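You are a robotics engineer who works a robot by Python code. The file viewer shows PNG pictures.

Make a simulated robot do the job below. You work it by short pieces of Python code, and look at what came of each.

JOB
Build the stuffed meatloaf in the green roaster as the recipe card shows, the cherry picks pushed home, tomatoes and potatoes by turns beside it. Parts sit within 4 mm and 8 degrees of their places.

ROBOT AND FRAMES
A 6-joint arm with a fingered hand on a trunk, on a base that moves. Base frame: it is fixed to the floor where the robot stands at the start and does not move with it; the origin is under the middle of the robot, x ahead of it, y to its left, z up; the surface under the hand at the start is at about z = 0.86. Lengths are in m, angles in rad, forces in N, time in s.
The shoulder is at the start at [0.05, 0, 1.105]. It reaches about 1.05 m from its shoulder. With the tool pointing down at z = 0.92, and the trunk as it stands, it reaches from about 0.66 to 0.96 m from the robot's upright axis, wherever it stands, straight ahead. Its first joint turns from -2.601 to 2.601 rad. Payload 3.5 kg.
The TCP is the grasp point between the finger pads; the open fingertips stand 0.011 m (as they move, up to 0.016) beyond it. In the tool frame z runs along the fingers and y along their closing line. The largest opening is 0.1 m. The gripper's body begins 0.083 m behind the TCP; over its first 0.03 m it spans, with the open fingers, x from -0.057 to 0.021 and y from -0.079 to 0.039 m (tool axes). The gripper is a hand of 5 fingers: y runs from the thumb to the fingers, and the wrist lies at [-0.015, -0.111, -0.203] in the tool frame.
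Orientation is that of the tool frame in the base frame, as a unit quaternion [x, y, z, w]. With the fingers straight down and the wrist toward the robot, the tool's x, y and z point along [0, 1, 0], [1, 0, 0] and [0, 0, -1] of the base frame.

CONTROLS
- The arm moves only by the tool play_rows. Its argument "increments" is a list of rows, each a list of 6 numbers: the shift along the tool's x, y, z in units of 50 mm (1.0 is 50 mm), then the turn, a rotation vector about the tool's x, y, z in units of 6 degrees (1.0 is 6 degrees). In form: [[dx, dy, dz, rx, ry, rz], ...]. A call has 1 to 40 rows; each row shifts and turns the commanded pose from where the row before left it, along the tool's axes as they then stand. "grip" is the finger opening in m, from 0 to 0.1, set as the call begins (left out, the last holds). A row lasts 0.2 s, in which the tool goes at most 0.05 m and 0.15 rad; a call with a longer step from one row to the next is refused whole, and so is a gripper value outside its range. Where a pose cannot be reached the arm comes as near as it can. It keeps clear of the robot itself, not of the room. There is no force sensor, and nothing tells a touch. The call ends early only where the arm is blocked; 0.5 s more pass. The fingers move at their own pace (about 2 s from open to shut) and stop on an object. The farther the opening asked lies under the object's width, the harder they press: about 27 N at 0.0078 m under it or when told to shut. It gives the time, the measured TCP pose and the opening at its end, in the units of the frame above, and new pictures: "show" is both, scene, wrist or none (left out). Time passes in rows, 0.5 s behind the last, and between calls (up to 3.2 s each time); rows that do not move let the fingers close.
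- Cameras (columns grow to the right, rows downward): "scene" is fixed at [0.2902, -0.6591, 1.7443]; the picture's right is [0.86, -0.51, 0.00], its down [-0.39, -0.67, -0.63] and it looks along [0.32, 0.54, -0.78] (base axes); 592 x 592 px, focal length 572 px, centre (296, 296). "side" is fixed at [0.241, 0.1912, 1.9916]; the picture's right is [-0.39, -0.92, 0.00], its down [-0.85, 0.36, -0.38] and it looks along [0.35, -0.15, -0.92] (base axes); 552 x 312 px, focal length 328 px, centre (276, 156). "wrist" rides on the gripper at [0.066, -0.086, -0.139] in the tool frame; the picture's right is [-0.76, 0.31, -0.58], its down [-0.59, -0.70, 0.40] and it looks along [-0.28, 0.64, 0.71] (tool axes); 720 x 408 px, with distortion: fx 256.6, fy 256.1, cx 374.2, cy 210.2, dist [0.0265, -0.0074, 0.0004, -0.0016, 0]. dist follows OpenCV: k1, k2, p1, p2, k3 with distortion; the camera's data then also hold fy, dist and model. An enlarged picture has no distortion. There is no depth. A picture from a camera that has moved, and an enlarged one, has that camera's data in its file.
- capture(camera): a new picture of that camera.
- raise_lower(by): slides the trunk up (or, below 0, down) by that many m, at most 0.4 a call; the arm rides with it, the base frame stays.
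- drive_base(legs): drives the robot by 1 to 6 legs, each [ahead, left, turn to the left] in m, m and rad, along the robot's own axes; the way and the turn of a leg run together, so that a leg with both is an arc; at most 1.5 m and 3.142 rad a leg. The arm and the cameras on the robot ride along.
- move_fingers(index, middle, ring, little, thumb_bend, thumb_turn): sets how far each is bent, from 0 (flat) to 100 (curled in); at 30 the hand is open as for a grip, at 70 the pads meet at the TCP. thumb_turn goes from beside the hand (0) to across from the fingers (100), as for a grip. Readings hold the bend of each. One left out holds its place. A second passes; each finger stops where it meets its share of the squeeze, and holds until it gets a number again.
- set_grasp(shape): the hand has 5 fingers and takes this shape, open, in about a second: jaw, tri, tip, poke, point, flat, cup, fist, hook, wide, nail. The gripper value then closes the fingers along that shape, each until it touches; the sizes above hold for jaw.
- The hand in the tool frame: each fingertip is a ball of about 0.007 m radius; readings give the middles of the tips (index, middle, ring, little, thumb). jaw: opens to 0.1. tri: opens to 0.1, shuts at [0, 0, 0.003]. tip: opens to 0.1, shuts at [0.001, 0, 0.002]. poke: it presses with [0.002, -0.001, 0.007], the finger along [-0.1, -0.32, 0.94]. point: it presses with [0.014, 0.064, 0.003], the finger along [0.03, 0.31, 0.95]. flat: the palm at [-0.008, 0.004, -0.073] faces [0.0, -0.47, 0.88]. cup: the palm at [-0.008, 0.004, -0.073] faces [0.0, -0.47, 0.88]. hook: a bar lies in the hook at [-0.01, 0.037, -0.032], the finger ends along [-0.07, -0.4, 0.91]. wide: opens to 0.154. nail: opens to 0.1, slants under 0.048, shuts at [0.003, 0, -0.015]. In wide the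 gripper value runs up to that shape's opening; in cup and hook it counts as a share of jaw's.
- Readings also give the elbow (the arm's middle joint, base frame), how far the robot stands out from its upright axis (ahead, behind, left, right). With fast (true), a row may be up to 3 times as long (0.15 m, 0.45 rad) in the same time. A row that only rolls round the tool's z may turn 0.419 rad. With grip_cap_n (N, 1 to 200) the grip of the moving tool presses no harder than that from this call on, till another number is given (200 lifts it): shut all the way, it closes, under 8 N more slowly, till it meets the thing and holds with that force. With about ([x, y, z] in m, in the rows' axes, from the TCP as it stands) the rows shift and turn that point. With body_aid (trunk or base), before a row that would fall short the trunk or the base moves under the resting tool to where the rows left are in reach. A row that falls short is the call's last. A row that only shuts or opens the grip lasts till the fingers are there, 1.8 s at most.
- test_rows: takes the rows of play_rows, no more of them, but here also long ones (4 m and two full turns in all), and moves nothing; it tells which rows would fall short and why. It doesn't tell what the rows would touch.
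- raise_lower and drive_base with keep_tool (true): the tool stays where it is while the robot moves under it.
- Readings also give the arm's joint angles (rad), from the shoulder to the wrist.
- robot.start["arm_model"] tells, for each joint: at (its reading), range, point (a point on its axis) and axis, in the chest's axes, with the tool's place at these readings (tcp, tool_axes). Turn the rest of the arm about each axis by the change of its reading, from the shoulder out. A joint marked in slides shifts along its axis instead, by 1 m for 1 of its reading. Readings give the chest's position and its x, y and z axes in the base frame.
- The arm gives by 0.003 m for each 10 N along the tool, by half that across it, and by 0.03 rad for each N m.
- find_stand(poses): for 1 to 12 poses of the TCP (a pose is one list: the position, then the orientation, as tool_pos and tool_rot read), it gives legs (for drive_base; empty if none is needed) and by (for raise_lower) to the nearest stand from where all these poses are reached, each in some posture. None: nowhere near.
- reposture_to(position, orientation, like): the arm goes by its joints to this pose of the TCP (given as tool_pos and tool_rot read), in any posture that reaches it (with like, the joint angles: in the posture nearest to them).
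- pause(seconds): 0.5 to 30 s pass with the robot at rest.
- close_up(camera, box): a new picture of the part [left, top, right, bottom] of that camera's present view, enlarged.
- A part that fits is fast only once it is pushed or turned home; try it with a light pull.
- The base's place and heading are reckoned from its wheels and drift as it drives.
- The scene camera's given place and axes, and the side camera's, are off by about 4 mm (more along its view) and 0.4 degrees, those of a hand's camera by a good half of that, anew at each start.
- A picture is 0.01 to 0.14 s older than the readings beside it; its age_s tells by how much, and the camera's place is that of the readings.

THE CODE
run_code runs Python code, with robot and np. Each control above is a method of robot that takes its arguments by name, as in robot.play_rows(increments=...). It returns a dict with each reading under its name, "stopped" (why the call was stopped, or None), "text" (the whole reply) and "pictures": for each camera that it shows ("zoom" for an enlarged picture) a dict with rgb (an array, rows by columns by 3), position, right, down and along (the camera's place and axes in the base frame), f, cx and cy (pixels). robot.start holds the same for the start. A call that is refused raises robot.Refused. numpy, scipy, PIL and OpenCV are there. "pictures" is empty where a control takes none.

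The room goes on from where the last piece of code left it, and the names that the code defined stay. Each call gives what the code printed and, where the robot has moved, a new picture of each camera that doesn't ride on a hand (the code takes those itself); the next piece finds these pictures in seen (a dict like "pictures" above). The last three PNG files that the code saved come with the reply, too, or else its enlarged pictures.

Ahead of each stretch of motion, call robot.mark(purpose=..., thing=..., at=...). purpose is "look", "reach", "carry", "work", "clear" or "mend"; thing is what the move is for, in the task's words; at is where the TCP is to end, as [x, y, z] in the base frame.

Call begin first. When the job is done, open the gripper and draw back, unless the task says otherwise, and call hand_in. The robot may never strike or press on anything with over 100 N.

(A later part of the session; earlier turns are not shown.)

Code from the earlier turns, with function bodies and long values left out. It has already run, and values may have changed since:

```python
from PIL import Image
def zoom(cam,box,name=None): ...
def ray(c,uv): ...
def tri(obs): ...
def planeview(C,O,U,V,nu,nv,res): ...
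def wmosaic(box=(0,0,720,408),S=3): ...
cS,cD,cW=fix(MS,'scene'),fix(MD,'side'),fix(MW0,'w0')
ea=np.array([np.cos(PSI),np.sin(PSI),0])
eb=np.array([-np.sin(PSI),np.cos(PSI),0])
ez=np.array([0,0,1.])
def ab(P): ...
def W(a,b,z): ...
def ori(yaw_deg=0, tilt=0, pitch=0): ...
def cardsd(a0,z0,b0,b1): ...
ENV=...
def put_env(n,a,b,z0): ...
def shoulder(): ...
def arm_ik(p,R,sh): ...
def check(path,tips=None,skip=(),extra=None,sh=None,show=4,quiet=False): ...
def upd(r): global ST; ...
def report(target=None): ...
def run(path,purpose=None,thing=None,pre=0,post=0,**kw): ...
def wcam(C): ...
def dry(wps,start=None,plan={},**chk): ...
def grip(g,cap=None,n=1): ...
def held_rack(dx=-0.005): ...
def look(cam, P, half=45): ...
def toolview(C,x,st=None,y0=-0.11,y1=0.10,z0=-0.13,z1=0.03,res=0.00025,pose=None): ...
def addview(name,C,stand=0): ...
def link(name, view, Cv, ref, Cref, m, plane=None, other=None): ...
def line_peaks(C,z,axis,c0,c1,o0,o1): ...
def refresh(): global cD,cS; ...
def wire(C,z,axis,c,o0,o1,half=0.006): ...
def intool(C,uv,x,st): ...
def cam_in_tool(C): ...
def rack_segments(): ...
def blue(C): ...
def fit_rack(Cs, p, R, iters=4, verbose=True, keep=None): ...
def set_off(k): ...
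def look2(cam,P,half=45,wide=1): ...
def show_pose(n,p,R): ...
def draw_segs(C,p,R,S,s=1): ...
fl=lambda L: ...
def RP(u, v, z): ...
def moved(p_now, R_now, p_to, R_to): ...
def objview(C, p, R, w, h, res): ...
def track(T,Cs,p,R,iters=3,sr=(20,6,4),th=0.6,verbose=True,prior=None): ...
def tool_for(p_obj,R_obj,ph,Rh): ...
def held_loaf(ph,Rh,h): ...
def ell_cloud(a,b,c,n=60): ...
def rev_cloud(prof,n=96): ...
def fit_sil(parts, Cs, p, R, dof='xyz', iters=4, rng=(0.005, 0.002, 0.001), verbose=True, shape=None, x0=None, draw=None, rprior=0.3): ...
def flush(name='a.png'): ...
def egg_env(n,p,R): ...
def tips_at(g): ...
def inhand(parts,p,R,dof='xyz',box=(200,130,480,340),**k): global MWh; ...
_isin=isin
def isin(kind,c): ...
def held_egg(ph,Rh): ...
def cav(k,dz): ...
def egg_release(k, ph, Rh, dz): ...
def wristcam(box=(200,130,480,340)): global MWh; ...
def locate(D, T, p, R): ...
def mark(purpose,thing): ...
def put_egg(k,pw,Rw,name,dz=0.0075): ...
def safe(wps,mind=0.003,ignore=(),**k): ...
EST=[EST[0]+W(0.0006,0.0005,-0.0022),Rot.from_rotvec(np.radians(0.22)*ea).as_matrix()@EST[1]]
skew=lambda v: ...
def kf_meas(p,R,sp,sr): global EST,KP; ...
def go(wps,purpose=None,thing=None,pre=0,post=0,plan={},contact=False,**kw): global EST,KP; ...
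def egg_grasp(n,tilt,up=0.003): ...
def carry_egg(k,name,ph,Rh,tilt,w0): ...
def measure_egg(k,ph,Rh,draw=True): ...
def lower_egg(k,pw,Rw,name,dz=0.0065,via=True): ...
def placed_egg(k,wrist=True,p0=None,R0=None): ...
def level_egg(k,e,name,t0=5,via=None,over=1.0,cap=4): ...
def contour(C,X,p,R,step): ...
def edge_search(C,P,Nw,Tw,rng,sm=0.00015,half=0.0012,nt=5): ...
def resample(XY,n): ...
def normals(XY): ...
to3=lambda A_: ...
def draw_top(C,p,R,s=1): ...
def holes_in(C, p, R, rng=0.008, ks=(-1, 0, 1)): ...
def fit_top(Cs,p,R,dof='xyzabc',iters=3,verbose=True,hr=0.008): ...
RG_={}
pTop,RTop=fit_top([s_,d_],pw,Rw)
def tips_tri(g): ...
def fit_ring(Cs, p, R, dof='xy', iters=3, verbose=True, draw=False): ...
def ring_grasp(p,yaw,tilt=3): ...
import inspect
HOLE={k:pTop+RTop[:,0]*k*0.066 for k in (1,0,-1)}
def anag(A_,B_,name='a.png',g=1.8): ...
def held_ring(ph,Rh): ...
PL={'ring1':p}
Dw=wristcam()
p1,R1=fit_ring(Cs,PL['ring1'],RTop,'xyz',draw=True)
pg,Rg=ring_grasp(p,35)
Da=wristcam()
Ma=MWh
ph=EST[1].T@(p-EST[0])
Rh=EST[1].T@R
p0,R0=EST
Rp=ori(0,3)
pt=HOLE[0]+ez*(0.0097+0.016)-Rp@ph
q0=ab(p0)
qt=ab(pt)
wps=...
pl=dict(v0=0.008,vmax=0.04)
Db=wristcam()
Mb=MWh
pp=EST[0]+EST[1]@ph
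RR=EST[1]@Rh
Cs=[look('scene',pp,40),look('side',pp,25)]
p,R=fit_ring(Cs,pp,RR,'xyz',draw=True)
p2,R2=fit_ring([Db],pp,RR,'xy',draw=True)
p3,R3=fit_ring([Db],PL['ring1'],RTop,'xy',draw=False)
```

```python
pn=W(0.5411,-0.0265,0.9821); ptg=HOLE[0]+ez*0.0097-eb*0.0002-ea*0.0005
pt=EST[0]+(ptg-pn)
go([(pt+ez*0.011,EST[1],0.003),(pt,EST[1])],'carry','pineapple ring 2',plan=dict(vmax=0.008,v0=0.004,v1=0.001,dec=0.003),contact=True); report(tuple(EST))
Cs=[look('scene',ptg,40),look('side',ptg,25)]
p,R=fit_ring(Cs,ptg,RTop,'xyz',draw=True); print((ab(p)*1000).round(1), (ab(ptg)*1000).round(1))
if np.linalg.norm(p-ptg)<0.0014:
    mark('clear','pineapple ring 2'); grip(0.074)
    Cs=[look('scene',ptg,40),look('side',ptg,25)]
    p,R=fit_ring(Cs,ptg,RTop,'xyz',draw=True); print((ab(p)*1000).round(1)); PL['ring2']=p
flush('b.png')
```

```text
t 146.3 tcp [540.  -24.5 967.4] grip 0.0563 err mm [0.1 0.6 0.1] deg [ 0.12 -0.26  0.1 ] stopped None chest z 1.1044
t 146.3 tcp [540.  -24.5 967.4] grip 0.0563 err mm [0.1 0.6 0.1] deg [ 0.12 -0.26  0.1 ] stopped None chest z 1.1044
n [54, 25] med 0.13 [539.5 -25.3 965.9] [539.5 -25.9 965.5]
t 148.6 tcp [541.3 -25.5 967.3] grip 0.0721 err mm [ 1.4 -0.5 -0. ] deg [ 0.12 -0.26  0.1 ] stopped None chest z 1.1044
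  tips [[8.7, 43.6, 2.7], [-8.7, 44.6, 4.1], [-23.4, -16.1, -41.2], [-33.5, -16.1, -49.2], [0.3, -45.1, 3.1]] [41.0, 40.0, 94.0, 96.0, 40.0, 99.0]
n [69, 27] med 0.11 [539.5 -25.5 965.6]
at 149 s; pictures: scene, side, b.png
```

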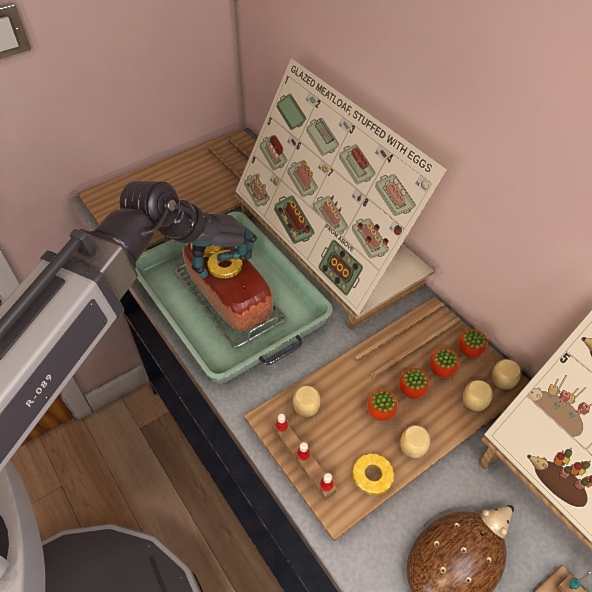

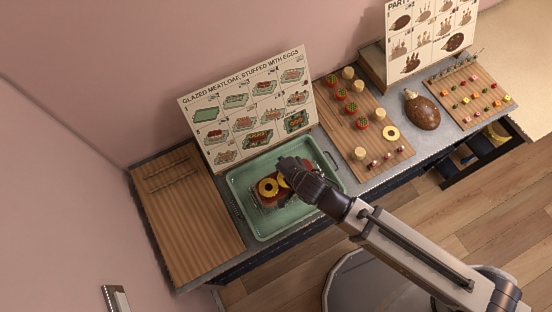

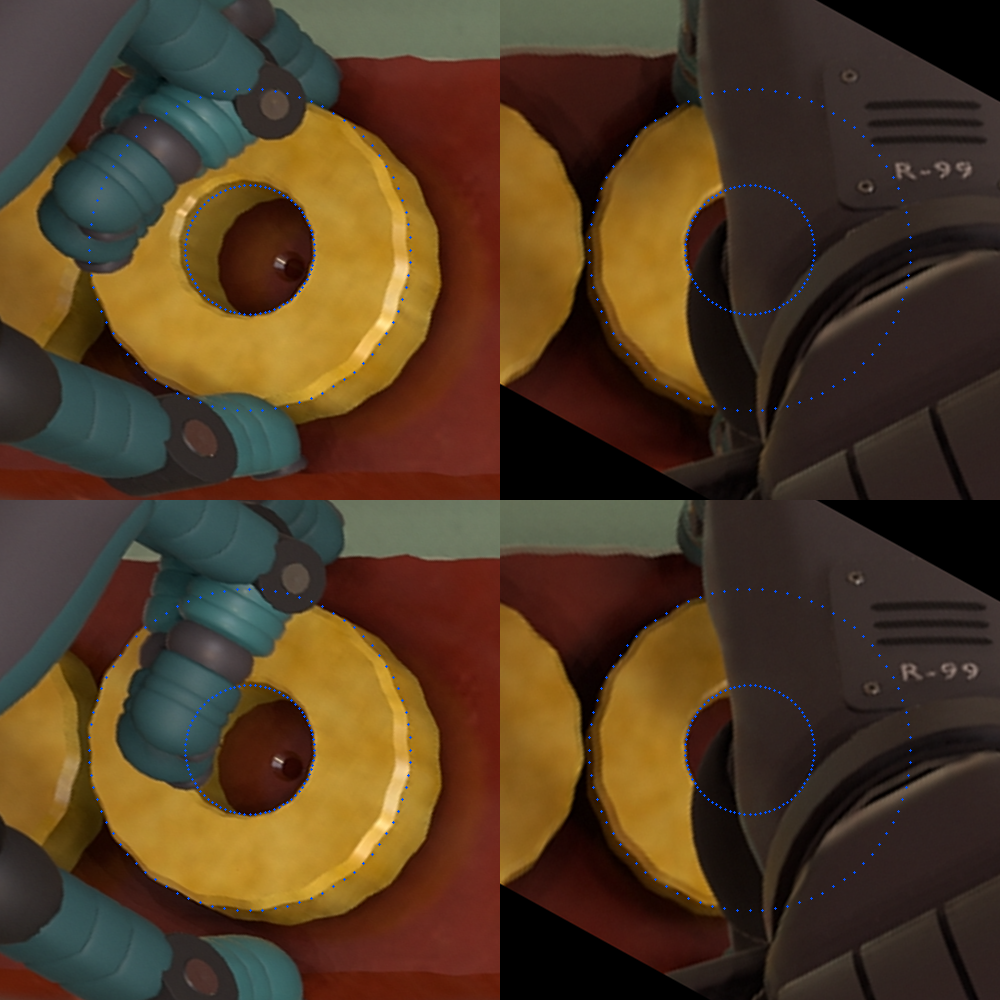

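```python
a_,b_,_=ab(PL['ring2']); put_env('ring2',a_,b_,0.9558)
pg,Rg=ring_grasp(RG_['ring3'],18); p0,R0=EST
wps=[(p0+ez*0.04,R0,0.03),(W(0.605,-0.27,1.02),ori(10,3),0.2),(pg+ez*0.085,Rg,0.05),(pg+ez*0.016,Rg)]
safe(wps,0.003,ignore=('top','ring2'),tips=tips_tri(0.074),show=7)
lst,*_=dry([(pg,Rg)],start=(pg+ez*0.016,Rg),tips=tips_tri(0.074),show=7)
assert min(v[0] for n,v in lst if n not in ('boardR','ring3'))>0.005
go(wps,'reach','pineapple ring 3'); report(tuple(EST))
Dw=wristcam()
p,R=fit_ring([Dw],RG_['ring3'],RTop,'xy',draw=True); print((ab(p)*1000).round(1),(ab(RG_['ring3'])*1000).round(1))
for n in ('ring1','ring2'):
    Cs=[look('scene',PL[n],30),look('side',PL[n],20)]
    p1,R1=fit_ring(Cs,PL[n],RTop,'xyz'); print(n,(ab(p1)*1000).round(1)); PL[n]=p1
flush('b.png')
```

```text
rows 16 reach 0.508..0.518 j5 1.21 | top-thumb 0.2@0; ring2-thumb 4.0@0; pot2-middle 8.6@16; ring3-thumb 10.2@16; boardR-thumb 15.4@16; holder-thumb 23.8@16; pick3-thumb 25.4@16
rows 2 reach 0.509..0.510 j5 1.11 | boardR-thumb -0.6@2; ring3-thumb 4.0@2; pot2-middle 5.1@2; counter-thumb 12.2@2; holder-thumb 21.4@2; pick3-thumb 24.0@2; tom1-index 33.8@2
t 152.3 tcp [ 531.4 -474.7  898.8] grip 0.0721 err mm [-0.6 -0.7 -0.6] deg [-0.06  0.02 -0.17] stopped None chest z 1.1044
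t 152.3 tcp [ 531.4 -474.7  898.8] grip 0.0721 err mm [-0.3 -0.4 -0.4] deg [-0.06  0.02 -0.16] stopped None chest z 1.1044
n [86] med 0.15 [ 532.3 -473.3  882.3] [ 531.3 -473.5  882.3]
n [82, 84] med 0.15 ring1 [540.   40.1 965.8]
n [82, 84] med 0.15 ring2 [539.4 -25.5 965.6]
at 152 s; pictures: scene, side, b.png
```

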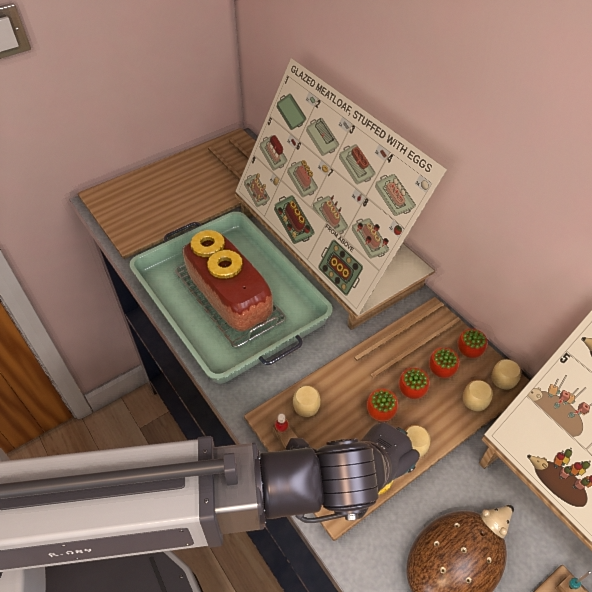

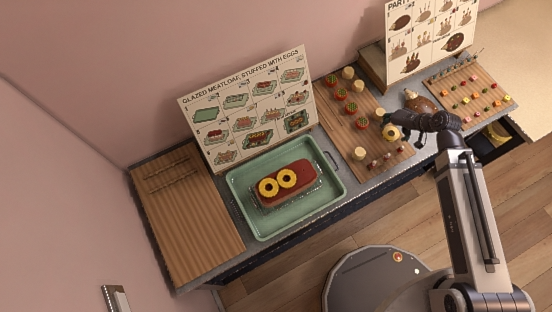

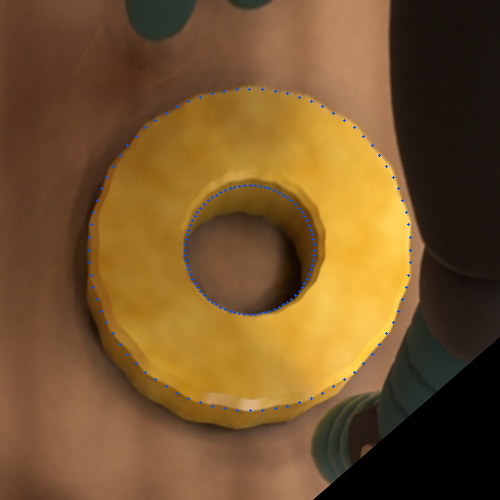

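```python
pg,Rg=ring_grasp(p,19)
go([(pg,Rg)],'reach','pineapple ring 3',plan=dict(vmax=0.01,v0=0.005,v1=0.0015,dec=0.003)); report(tuple(EST))
grip(0.052,12)
Da=wristcam(); Ma=MWh
p,R=fit_ring([Da],p,RTop,'xy'); ph=EST[1].T@(p-EST[0]); Rh=EST[1].T@R; print((ph*1000).round(1))
ENV.pop('ring3'); p0,R0=EST
go([(p0+ez*0.02,R0)],'carry','pineapple ring 3',plan=dict(vmax=0.012,v0=0.002,v1=0.008,acc=0.003))
Db=wristcam(); Mb=MWh; anag(Ma,Mb,'a.png'); report(tuple(EST))
```

```text
t 153.2 tcp [ 533.3 -473.7  884.3] grip 0.0721 err mm [0.3 0.1 0.9] deg [-0.14 -0.03  0.17] stopped None chest z 1.1045
t 153.2 tcp [ 533.3 -473.7  884.3] grip 0.0721 err mm [0.2 0.  0.6] deg [-0.14 -0.03  0.16] stopped None chest z 1.1045
t 154.5 tcp [ 531.7 -474.8  883.6] grip 0.0547 err mm [-1.4 -1.  -0.1] deg [-0.17  0.29  0.16] stopped None chest z 1.1045
  tips [[10.2, 33.2, 3.8], [-9.6, 33.2, 4.4], [-22.7, -17.7, -47.1], [-30.7, -17.3, -56.0], [0.3, -39.6, 2.8]] [50.0, 50.0, 97.0, 100.0, 47.0, 100.0]
n [58] med 0.08 [ 0.7 -4.8  1.3]
t 156.5 tcp [ 533.2 -473.9  902. ] grip 0.0559 err mm [ 0.1 -0.1 -1.7] deg [-0.05 -0.1   0.17] stopped None chest z 1.1044
t 156.5 tcp [ 533.2 -473.9  902. ] grip 0.0559 err mm [ 0.1 -0.1 -1.3] deg [-0.05 -0.1   0.16] stopped None chest z 1.1044
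at 157 s; pictures: scene, side, a.png
```

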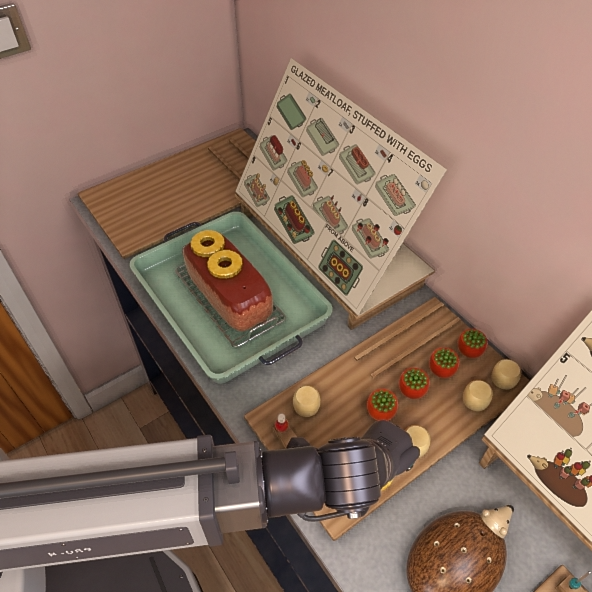

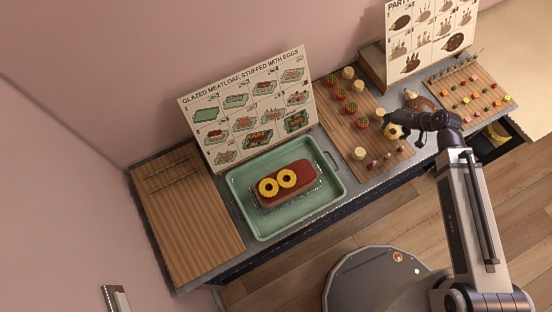

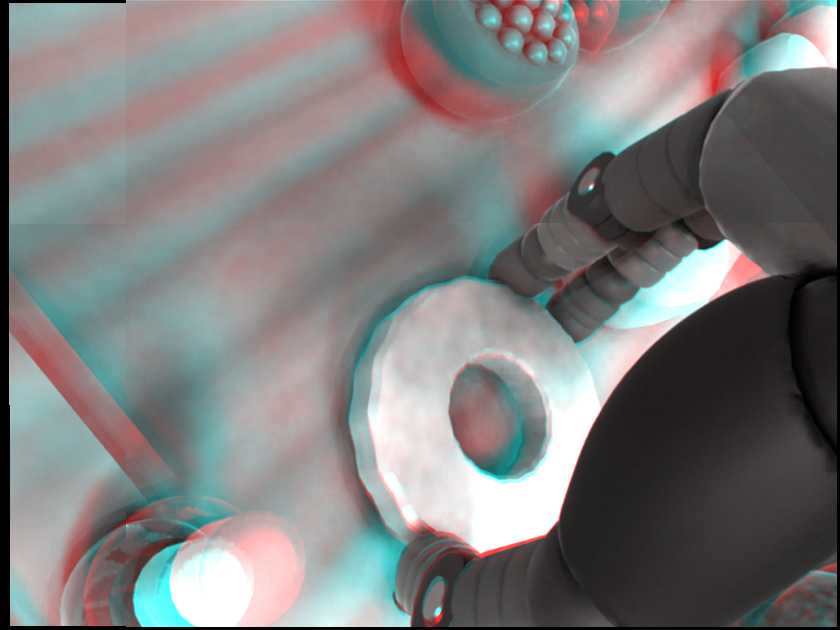

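```python
pp=EST[0]+EST[1]@ph
p,R=fit_ring([Db],pp,EST[1]@Rh,'xy'); ph=EST[1].T@(p-EST[0]); print((ph*1000).round(1)); Ma=Mb
p0,R0=EST
Rp=ori(-14,3)
pt=HOLE[-1]+ez*(0.0097+0.016)-Rp@ph
q0=ab(p0); qt=ab(pt)
wps=[(W(q0[0]+0.008,q0[1]+0.008,0.995),R0,0.05),(W(0.605,-0.28,1.015),ori(0,3),0.2),(W(qt[0]+0.002,qt[1]-0.012,1.003),Rp,0.03),(pt,Rp)]
pl=dict(v0=0.008,vmax=0.04)
safe(wps,0.004,plan=pl,extra=held_ring(ph,Rh),show=6)
go(wps,'carry','pineapple ring 3',plan=pl); report(tuple(EST))
Db=wristcam(); Mb=MWh; anag(Ma,Mb,'a.png')
pp=EST[0]+EST[1]@ph; RR=EST[1]@Rh
Cs=[look('scene',pp,40),look('side',pp,25)]
p,R=fit_ring(Cs,pp,RR,'xyz',draw=True); print((ab(p)*1000).round(1), (ab(pp)*1000).round(1))
p2,R2=fit_ring([Db],pp,RR,'xy',draw=True); print((ab(p2)*1000).round(1))
p3,R3=fit_ring([Db],PL['ring2'],RTop,'xy',draw=False); print('ring2 by wrist',(ab(p3)*1000).round(1))
flush('b.png')
```

```text
n [59] med 0.13 [ 1.1 -4.2  1.3]
rows 15 reach 0.503..0.519 j5 1.27 | ring2-held 8.0@15; pot2-middle 14.5@0; top-thumb 15.2@15; boardR-thumb 18.5@0; pick3-thumb 29.2@0; holder-thumb 30.7@0
t 160.8 tcp [546.3 -94.4 982.1] grip 0.0535 err mm [ 2.  -0.7 -0.9] deg [0.25 0.05 0.07] stopped None chest z 1.1048
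t 160.8 tcp [546.3 -94.4 982.1] grip 0.0535 err mm [ 1.3 -0.5 -0.6] deg [0.25 0.04 0.09] stopped None chest z 1.1048
n [51, 26] med 0.15 [542.7 -94.6 979.8] [541.2 -91.9 981.3]
n [61] med 0.14 [541.6 -93.1 981.3]
n [86] med 0.13 ring2 by wrist [538.6 -24.2 965.6]
at 161 s; pictures: scene, side, a.png, b.png
```

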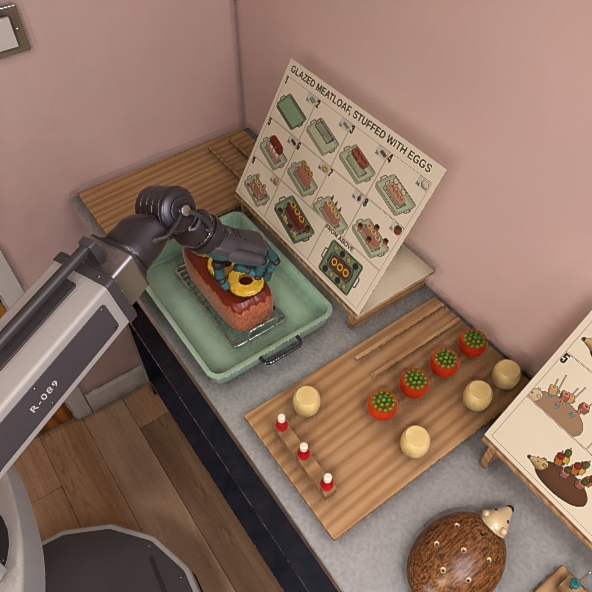

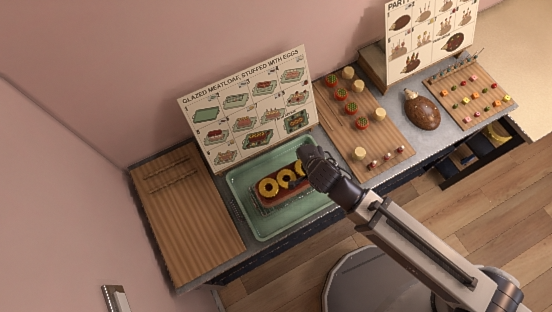

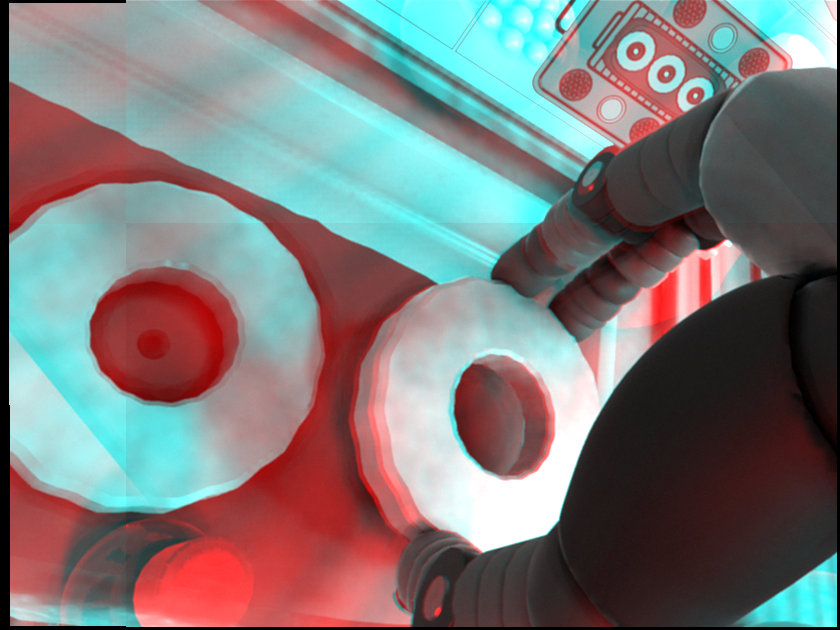

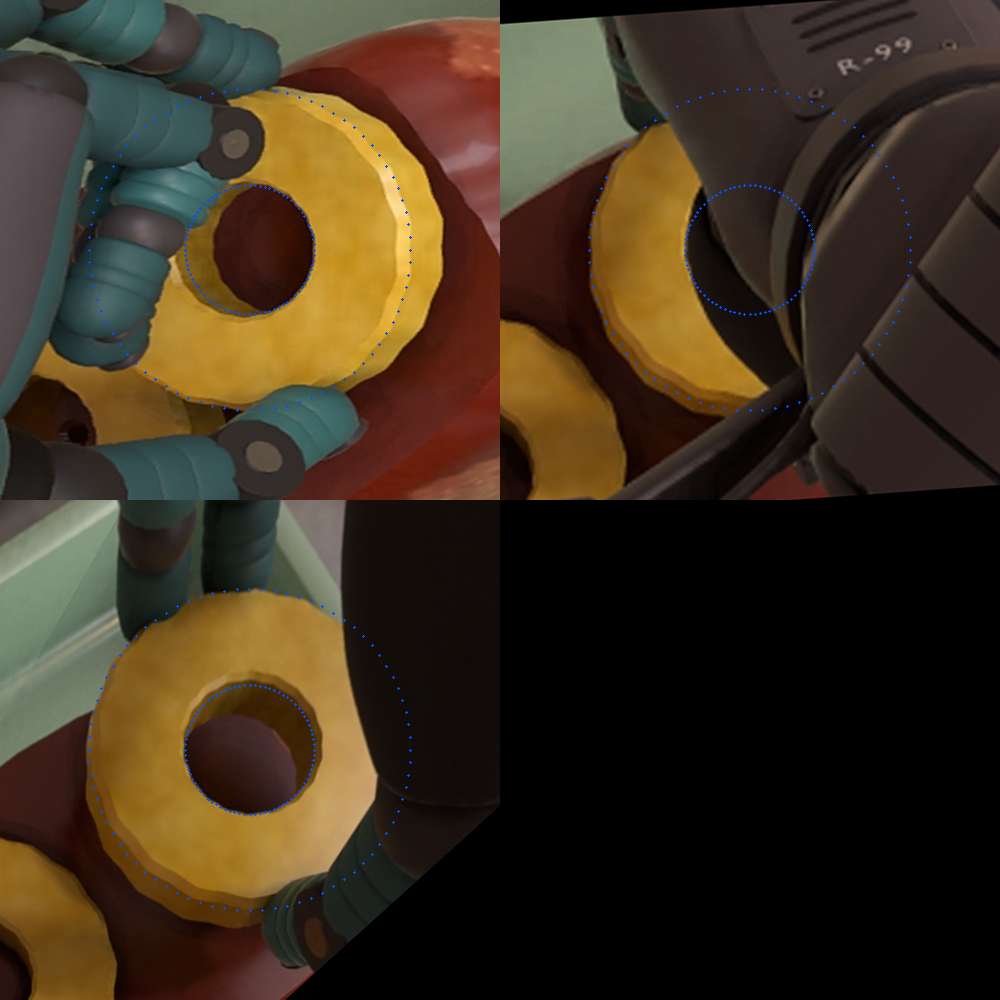

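```python
pn=W(0.5426,-0.0945,0.9803); ptg=HOLE[-1]+ez*0.0097-eb*0.0004-ea*0.0003
pt=EST[0]+(ptg-pn)
go([(pt+ez*0.010,EST[1],0.003),(pt,EST[1])],'carry','pineapple ring 3',plan=dict(vmax=0.008,v0=0.004,v1=0.001,dec=0.003),contact=True); report(tuple(EST))
Cs=[look('scene',ptg,40),look('side',ptg,25)]
p,R=fit_ring(Cs,ptg,RTop,'xyz',draw=True); print((ab(p)*1000).round(1), (ab(ptg)*1000).round(1))
if np.linalg.norm(p-ptg)<0.0014:
    mark('clear','pineapple ring 3'); grip(0.074)
    Cs=[look('scene',ptg,40),look('side',ptg,25)]
    p,R=fit_ring(Cs,ptg,RTop,'xyz',draw=True); print((ab(p)*1000).round(1)); PL['ring3']=p
flush('b.png')
```

```text
t 162.1 tcp [542.1 -91.6 968.4] grip 0.0551 err mm [-0.6 -0.1  0.4] deg [0.25 0.04 0.09] stopped None chest z 1.1048
t 162.1 tcp [542.1 -91.6 968.4] grip 0.0551 err mm [-0.6 -0.1  0.4] deg [0.25 0.04 0.09] stopped None chest z 1.1048
n [49, 24] med 0.13 [539.5 -91.8 965.4] [540.2 -92.1 965.6]
t 163.6 tcp [542.1 -91.6 968.5] grip 0.0738 err mm [-0.6 -0.1  0.5] deg [0.25 0.04 0.09] stopped None chest z 1.1048
  tips [[8.8, 42.9, 3.0], [-8.7, 44.4, 4.6], [-22.6, -18.1, -44.2], [-33.0, -17.1, -50.8], [0.1, -45.3, 2.4]] [41.0, 40.0, 96.0, 97.0, 40.0, 99.0]
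n [65, 25] med 0.12 [539.5 -91.8 965.2]
at 164 s; pictures: scene, side, b.png
```

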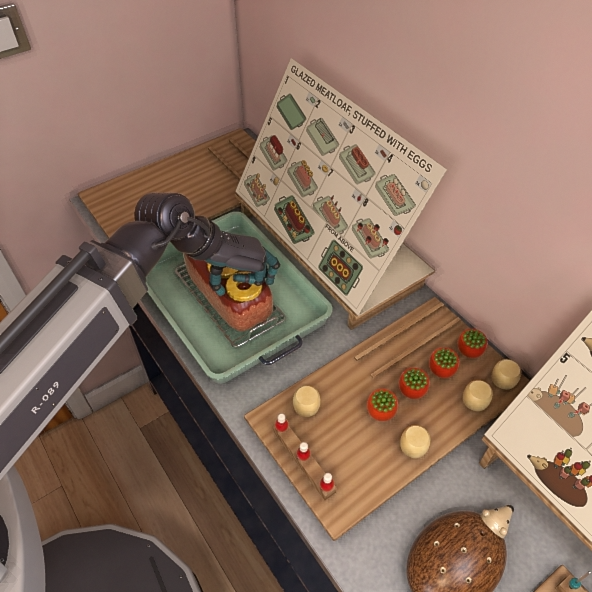

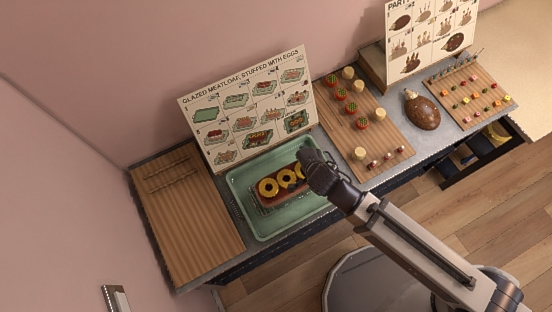

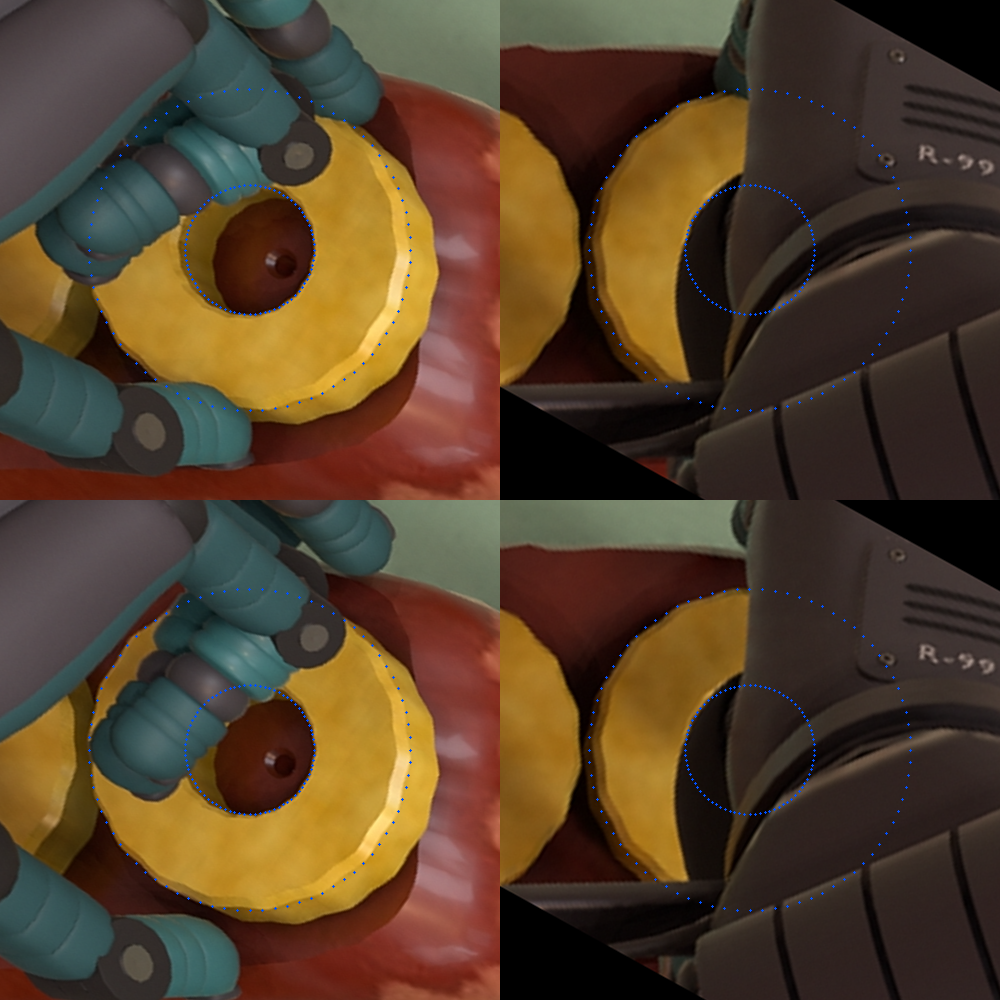

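```python
a_,b_,_=ab(PL['ring3']); put_env('ring3',a_,b_,0.9558)
PK0=[W(0.4566,-0.3301,0.91),W(0.4567,-0.3901,0.91),W(0.4569,-0.4501,0.91)]
CP=[[look('scene',q,24),look('side',q,18)] for q in PK0]
Image.fromarray(np.hstack([c[0]['rgb'] for c in CP])).save('a.png')
Image.fromarray(np.hstack([c[1]['rgb'] for c in CP])).save('b.png')
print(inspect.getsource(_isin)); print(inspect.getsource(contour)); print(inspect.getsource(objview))
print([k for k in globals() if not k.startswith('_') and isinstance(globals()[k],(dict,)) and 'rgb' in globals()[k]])
```

```text
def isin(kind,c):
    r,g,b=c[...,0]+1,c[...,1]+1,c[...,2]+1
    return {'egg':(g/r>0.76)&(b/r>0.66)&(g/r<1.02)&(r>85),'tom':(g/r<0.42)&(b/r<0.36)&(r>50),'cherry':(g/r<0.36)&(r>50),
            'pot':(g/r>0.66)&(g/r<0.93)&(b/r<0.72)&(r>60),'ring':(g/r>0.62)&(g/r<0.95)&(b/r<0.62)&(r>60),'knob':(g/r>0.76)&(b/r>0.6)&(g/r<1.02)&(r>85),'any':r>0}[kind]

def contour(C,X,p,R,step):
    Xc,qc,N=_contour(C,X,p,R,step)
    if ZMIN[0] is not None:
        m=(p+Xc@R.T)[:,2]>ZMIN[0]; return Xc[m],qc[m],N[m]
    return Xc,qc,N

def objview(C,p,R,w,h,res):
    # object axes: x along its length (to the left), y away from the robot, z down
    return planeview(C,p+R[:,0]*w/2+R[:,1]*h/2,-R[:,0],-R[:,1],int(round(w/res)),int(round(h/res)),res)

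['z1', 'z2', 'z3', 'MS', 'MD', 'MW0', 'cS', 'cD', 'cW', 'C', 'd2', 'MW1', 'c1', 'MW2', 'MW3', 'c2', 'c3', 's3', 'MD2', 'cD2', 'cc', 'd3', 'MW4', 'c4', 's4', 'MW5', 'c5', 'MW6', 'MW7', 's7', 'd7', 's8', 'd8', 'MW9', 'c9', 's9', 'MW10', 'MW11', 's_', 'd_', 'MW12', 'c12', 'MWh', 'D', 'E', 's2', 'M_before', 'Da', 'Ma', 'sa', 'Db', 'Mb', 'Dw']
at 164 s; pictures: a.png, b.png
```

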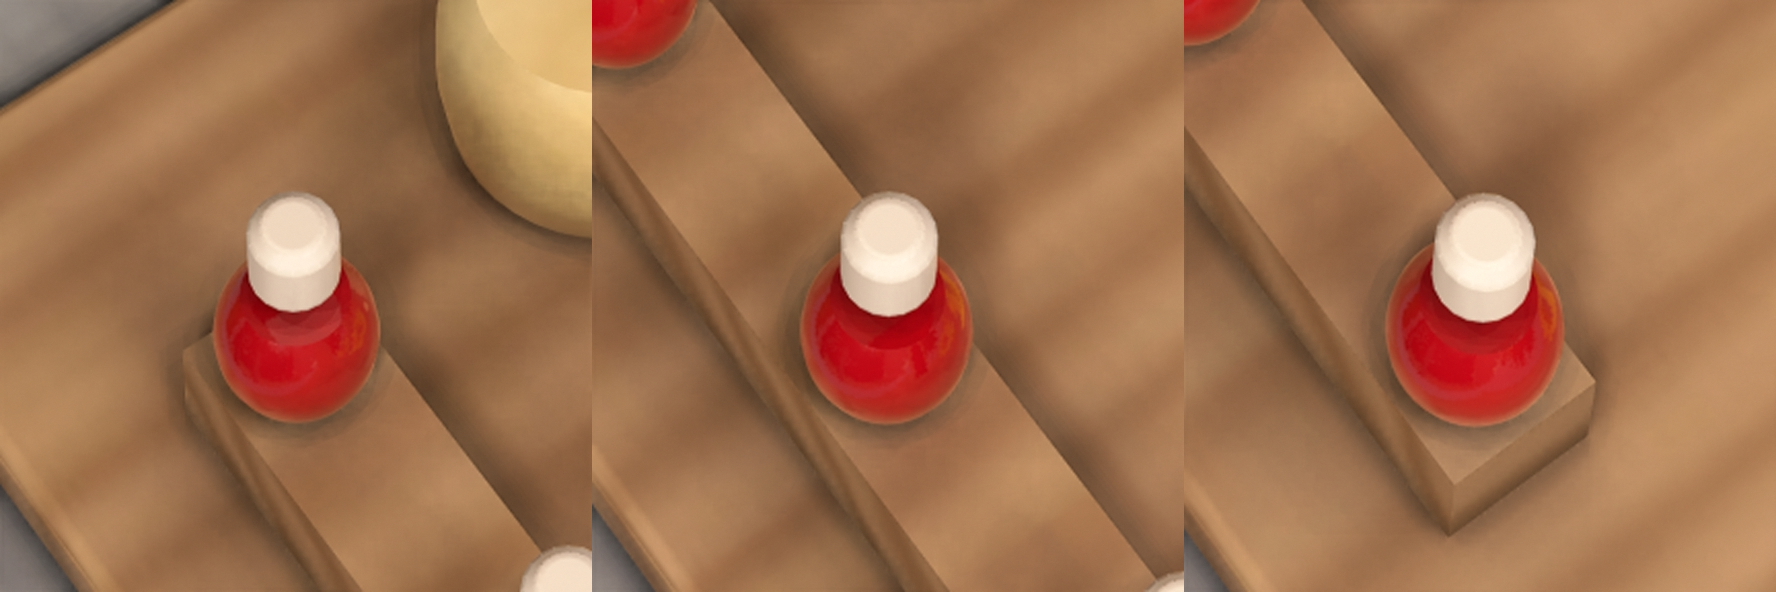

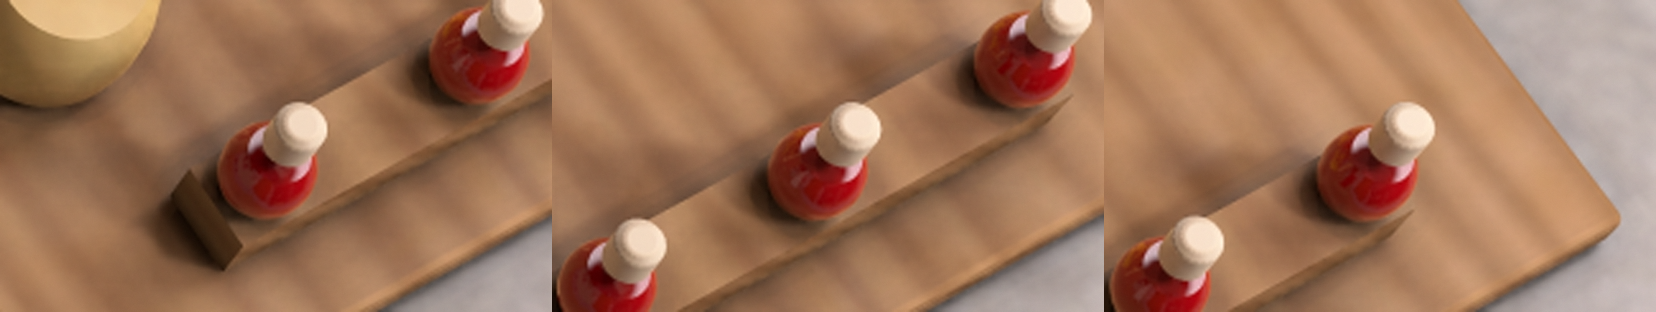

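```python
tt=np.linspace(-np.pi/2,np.pi/2,31)
def ball(r,h): return rev_cloud([(r*np.cos(t),h*np.sin(t)) for t in tt],64)
def knobc(r,L):
    return rev_cloud([(r,0),(r,-(L-0.002))]+[(r-0.002+0.002*np.cos(t),-(L-0.002)-0.002*np.sin(t)) for t in np.linspace(0.2,np.pi/2,5)],64)
R0_=ori(0,0)
for i,q in enumerate(PK0):
    qc=q.copy(); qc[2]=0.900
    pc,_=fit_sil([(ball(0.010,0.010),'cherry')],CP[i],qc,R0_,'xyz',x0=[1,1,1],draw=(i==1),rng=(0.004,0.002,0.001)); print('cherry',(ab(pc)*1000).round(1))
    qk=q.copy(); qk[2]=0.917
    pk,_=fit_sil([(knobc(0.0058,0.013),'knob')],CP[i],qk,R0_,'xyz',x0=[1,1,1],draw=(i==1),rng=(0.004,0.002,0.001)); print('knob',(ab(pk)*1000).round(1))
flush('a.png')
z=zoom('scene',[305,185,355,235]); Image.fromarray(np.asarray(z['rgb'])).save('b.png')
z=zoom('side',[250,95,300,123]); Image.fromarray(np.asarray(z['rgb'])).save('c.png')
```

```text
n [37, 26] med 0.11 [1.    1.002 1.023] cherry [ 455.9 -331.6  900.6]
n [38, 29] med 0.05 [1.008 1.029 0.881] knob [ 456.2 -330.8  918.4]
n [40, 16] med 0.14 [ 0.986  0.996 -0.009] cherry [ 456.8 -390.3  895.1]
n [38, 30] med 0.04 [1.019 1.032 0.875] knob [ 456.4 -390.5  918.2]
n [41, 17] med 0.12 [1.02  1.    0.611] cherry [ 456.9 -450.2  896.5]
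n [38, 28] med 0.03 [1.02  1.027 0.877] knob [ 456.5 -450.4  918.1]
at 164 s; pictures: a.png, b.png, c.png
```

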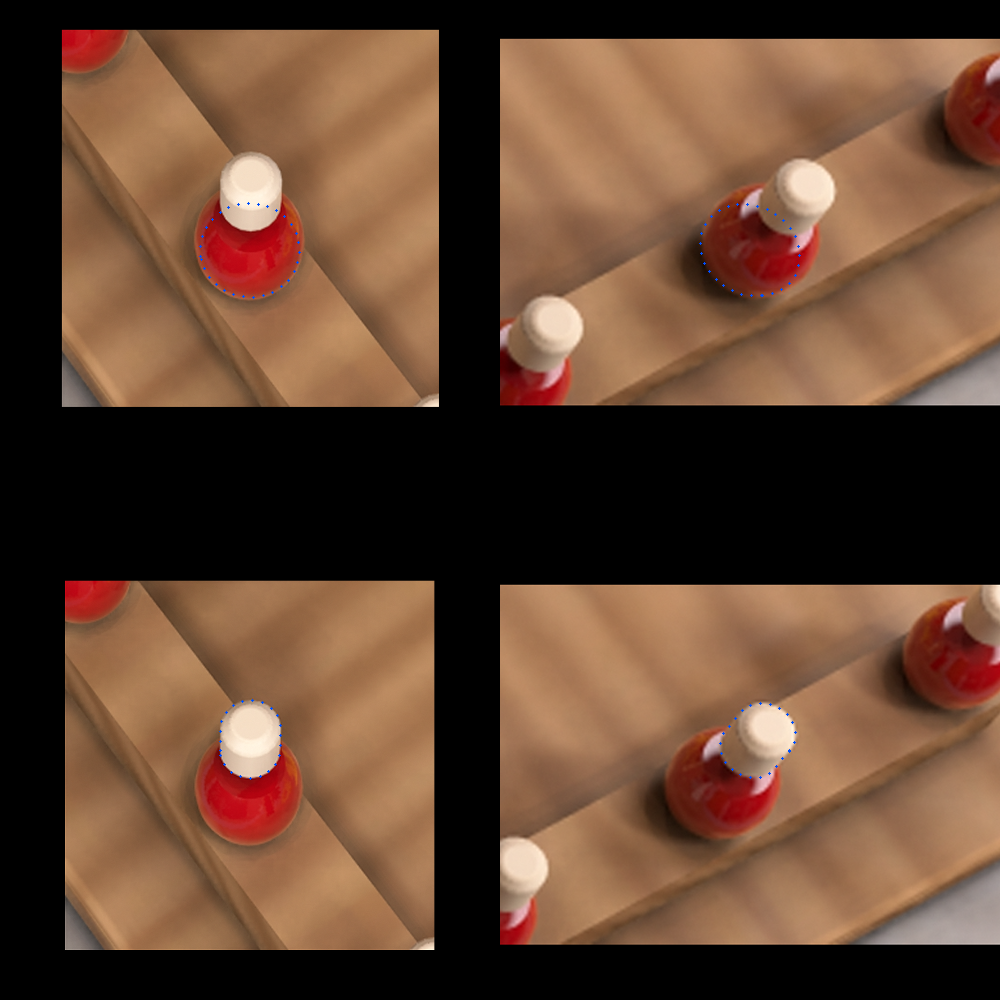

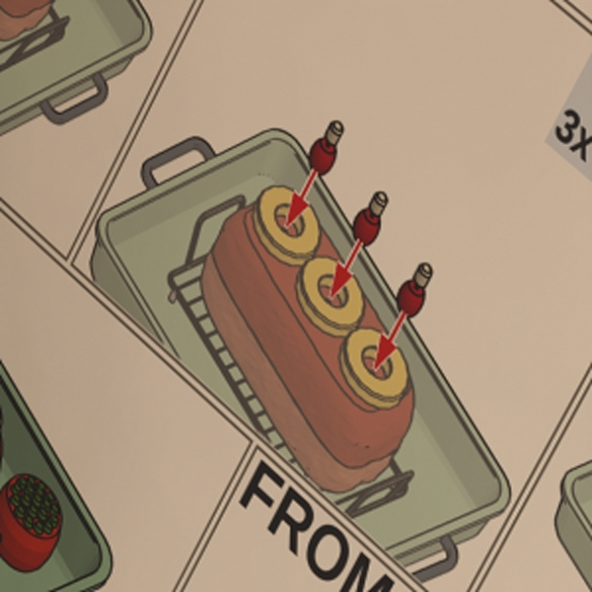

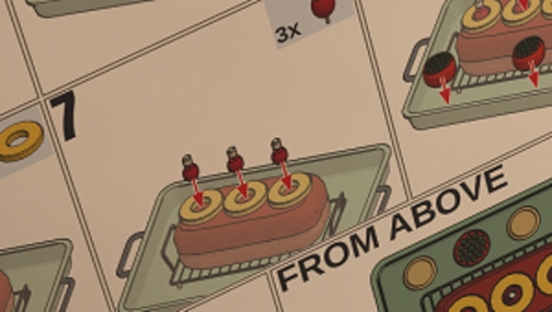

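```python
z=zoom('scene',[345,183,369,207]); A=np.asarray(z['rgb'])
z=zoom('side',[268,86,292,100]); B=np.asarray(z['rgb'])
Image.fromarray(np.vstack([A,np.pad(B,((0,0),(0,40),(0,0)))])).save('a.png')
M=wmosaic(box=(300,60,540,196),S=3); Image.fromarray(np.clip(M['rgb']*1.3,0,255).astype(np.uint8)).save('b.png')
r=robot.capture(camera='wrist'); Image.fromarray(np.asarray(r['pictures']['wrist']['rgb'])).resize((1440,816),Image.LANCZOS).save('c.png')
```

```text
at 164 s; pictures: a.png, b.png, c.png
```

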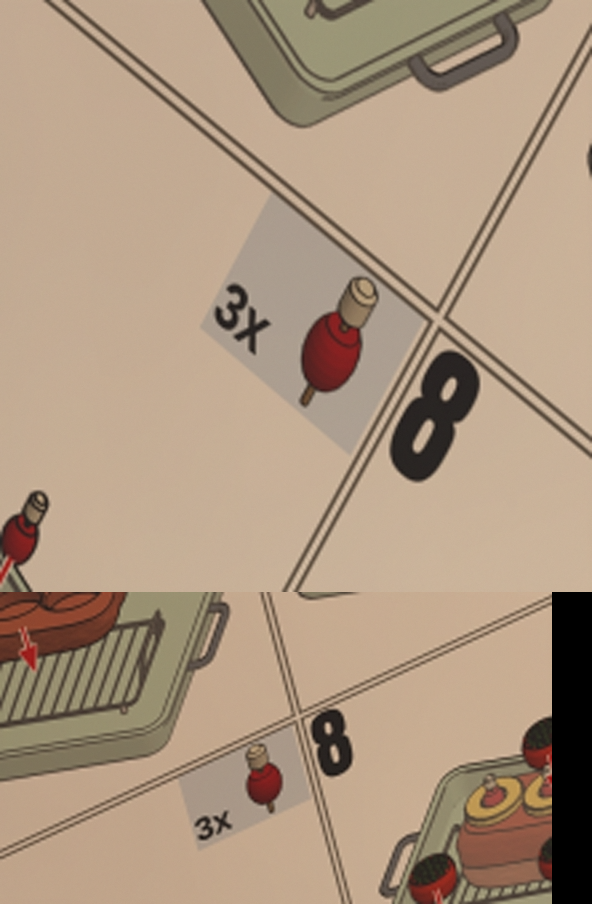

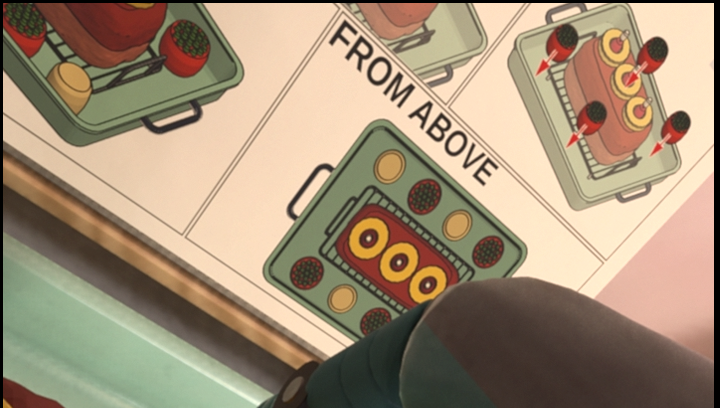

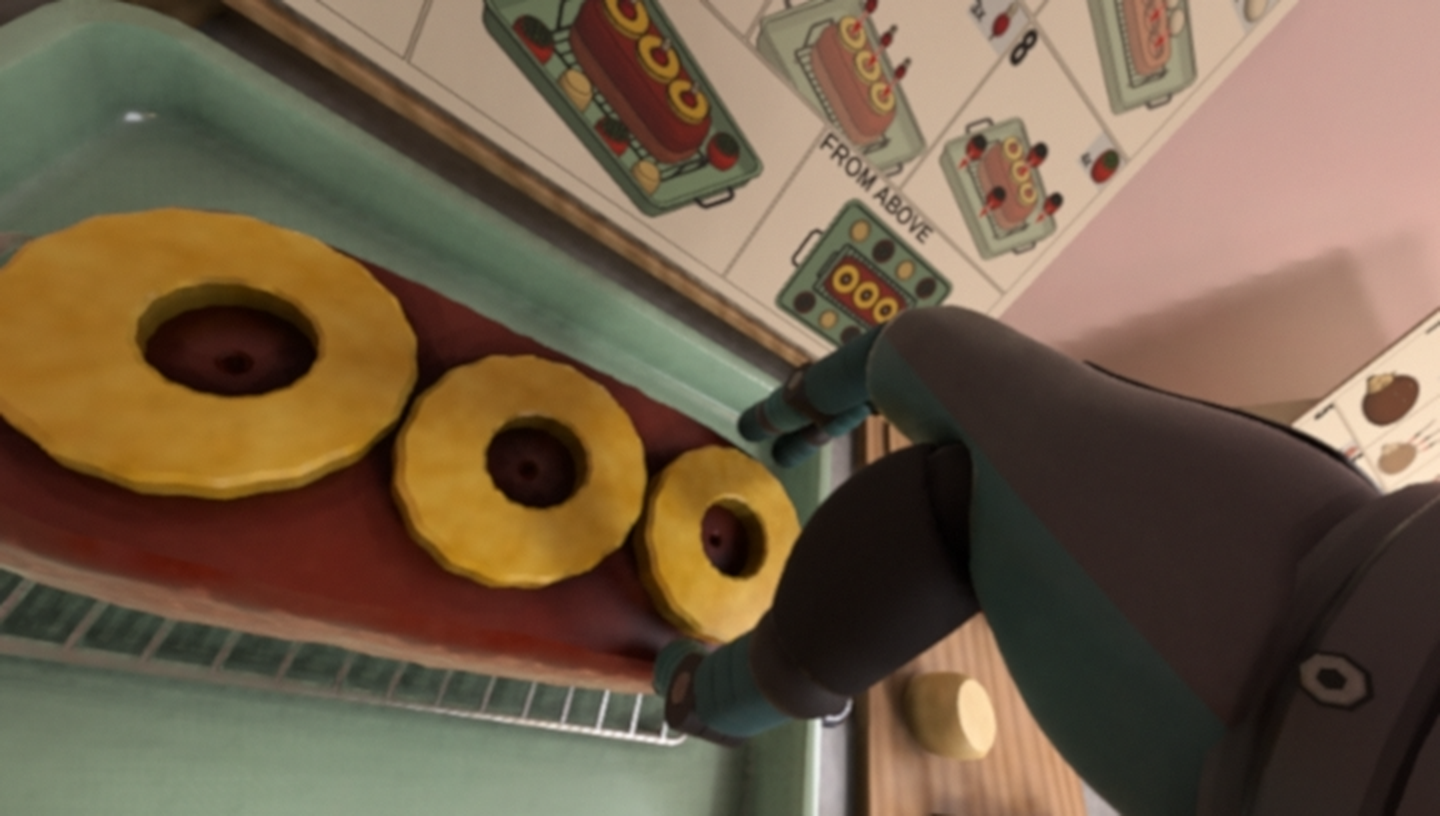

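```python
up=ea*np.sin(np.radians(30))+ez*np.cos(np.radians(30)); nrm=np.cross(eb,up); O=W(0.684,0,0.923)
def oncard(C,uv):
    d=ray(C,uv); t=((O-C['position'])@nrm)/(d@nrm); return C['position']+t*d
Pi=oncard(cS,np.array([358.5,197])*6); print(ab(Pi))
Cc=look('scene',Pi,12); Cw=wristcam(box=(380,0,620,136)); Cd=look('side',Pi,12)
t=[planeview(C,Pi+eb*0.025+up*0.025,-eb,-up,500,500,0.0001) for C in (Cc,Cw,Cd)]
Image.fromarray(np.hstack(t)).save('a.png')
# holder corners in the scene & side pictures
P1,e1=tri([(CP[0][0],np.array([183.5,351])),(CP[0][1],np.array([242.5,247]))]); print(ab(P1)*1000,e1)
P2,e2=tri([(CP[2][0],np.array([1453-1184,484.])),(CP[2][1],np.array([1414.5-1104,209.5]))]); print(ab(P2)*1000,e2)
```

```text
[ 0.77131943 -0.11930537  1.07424168]
[ 445.36228234 -319.57247104  890.09535772] [8.013390102921172e-05, 8.013390102914694e-05]
[ 445.63353906 -460.94916952  889.30600881] [4.586033966461929e-05, 4.586033966472157e-05]
at 164 s; pictures: a.png
```

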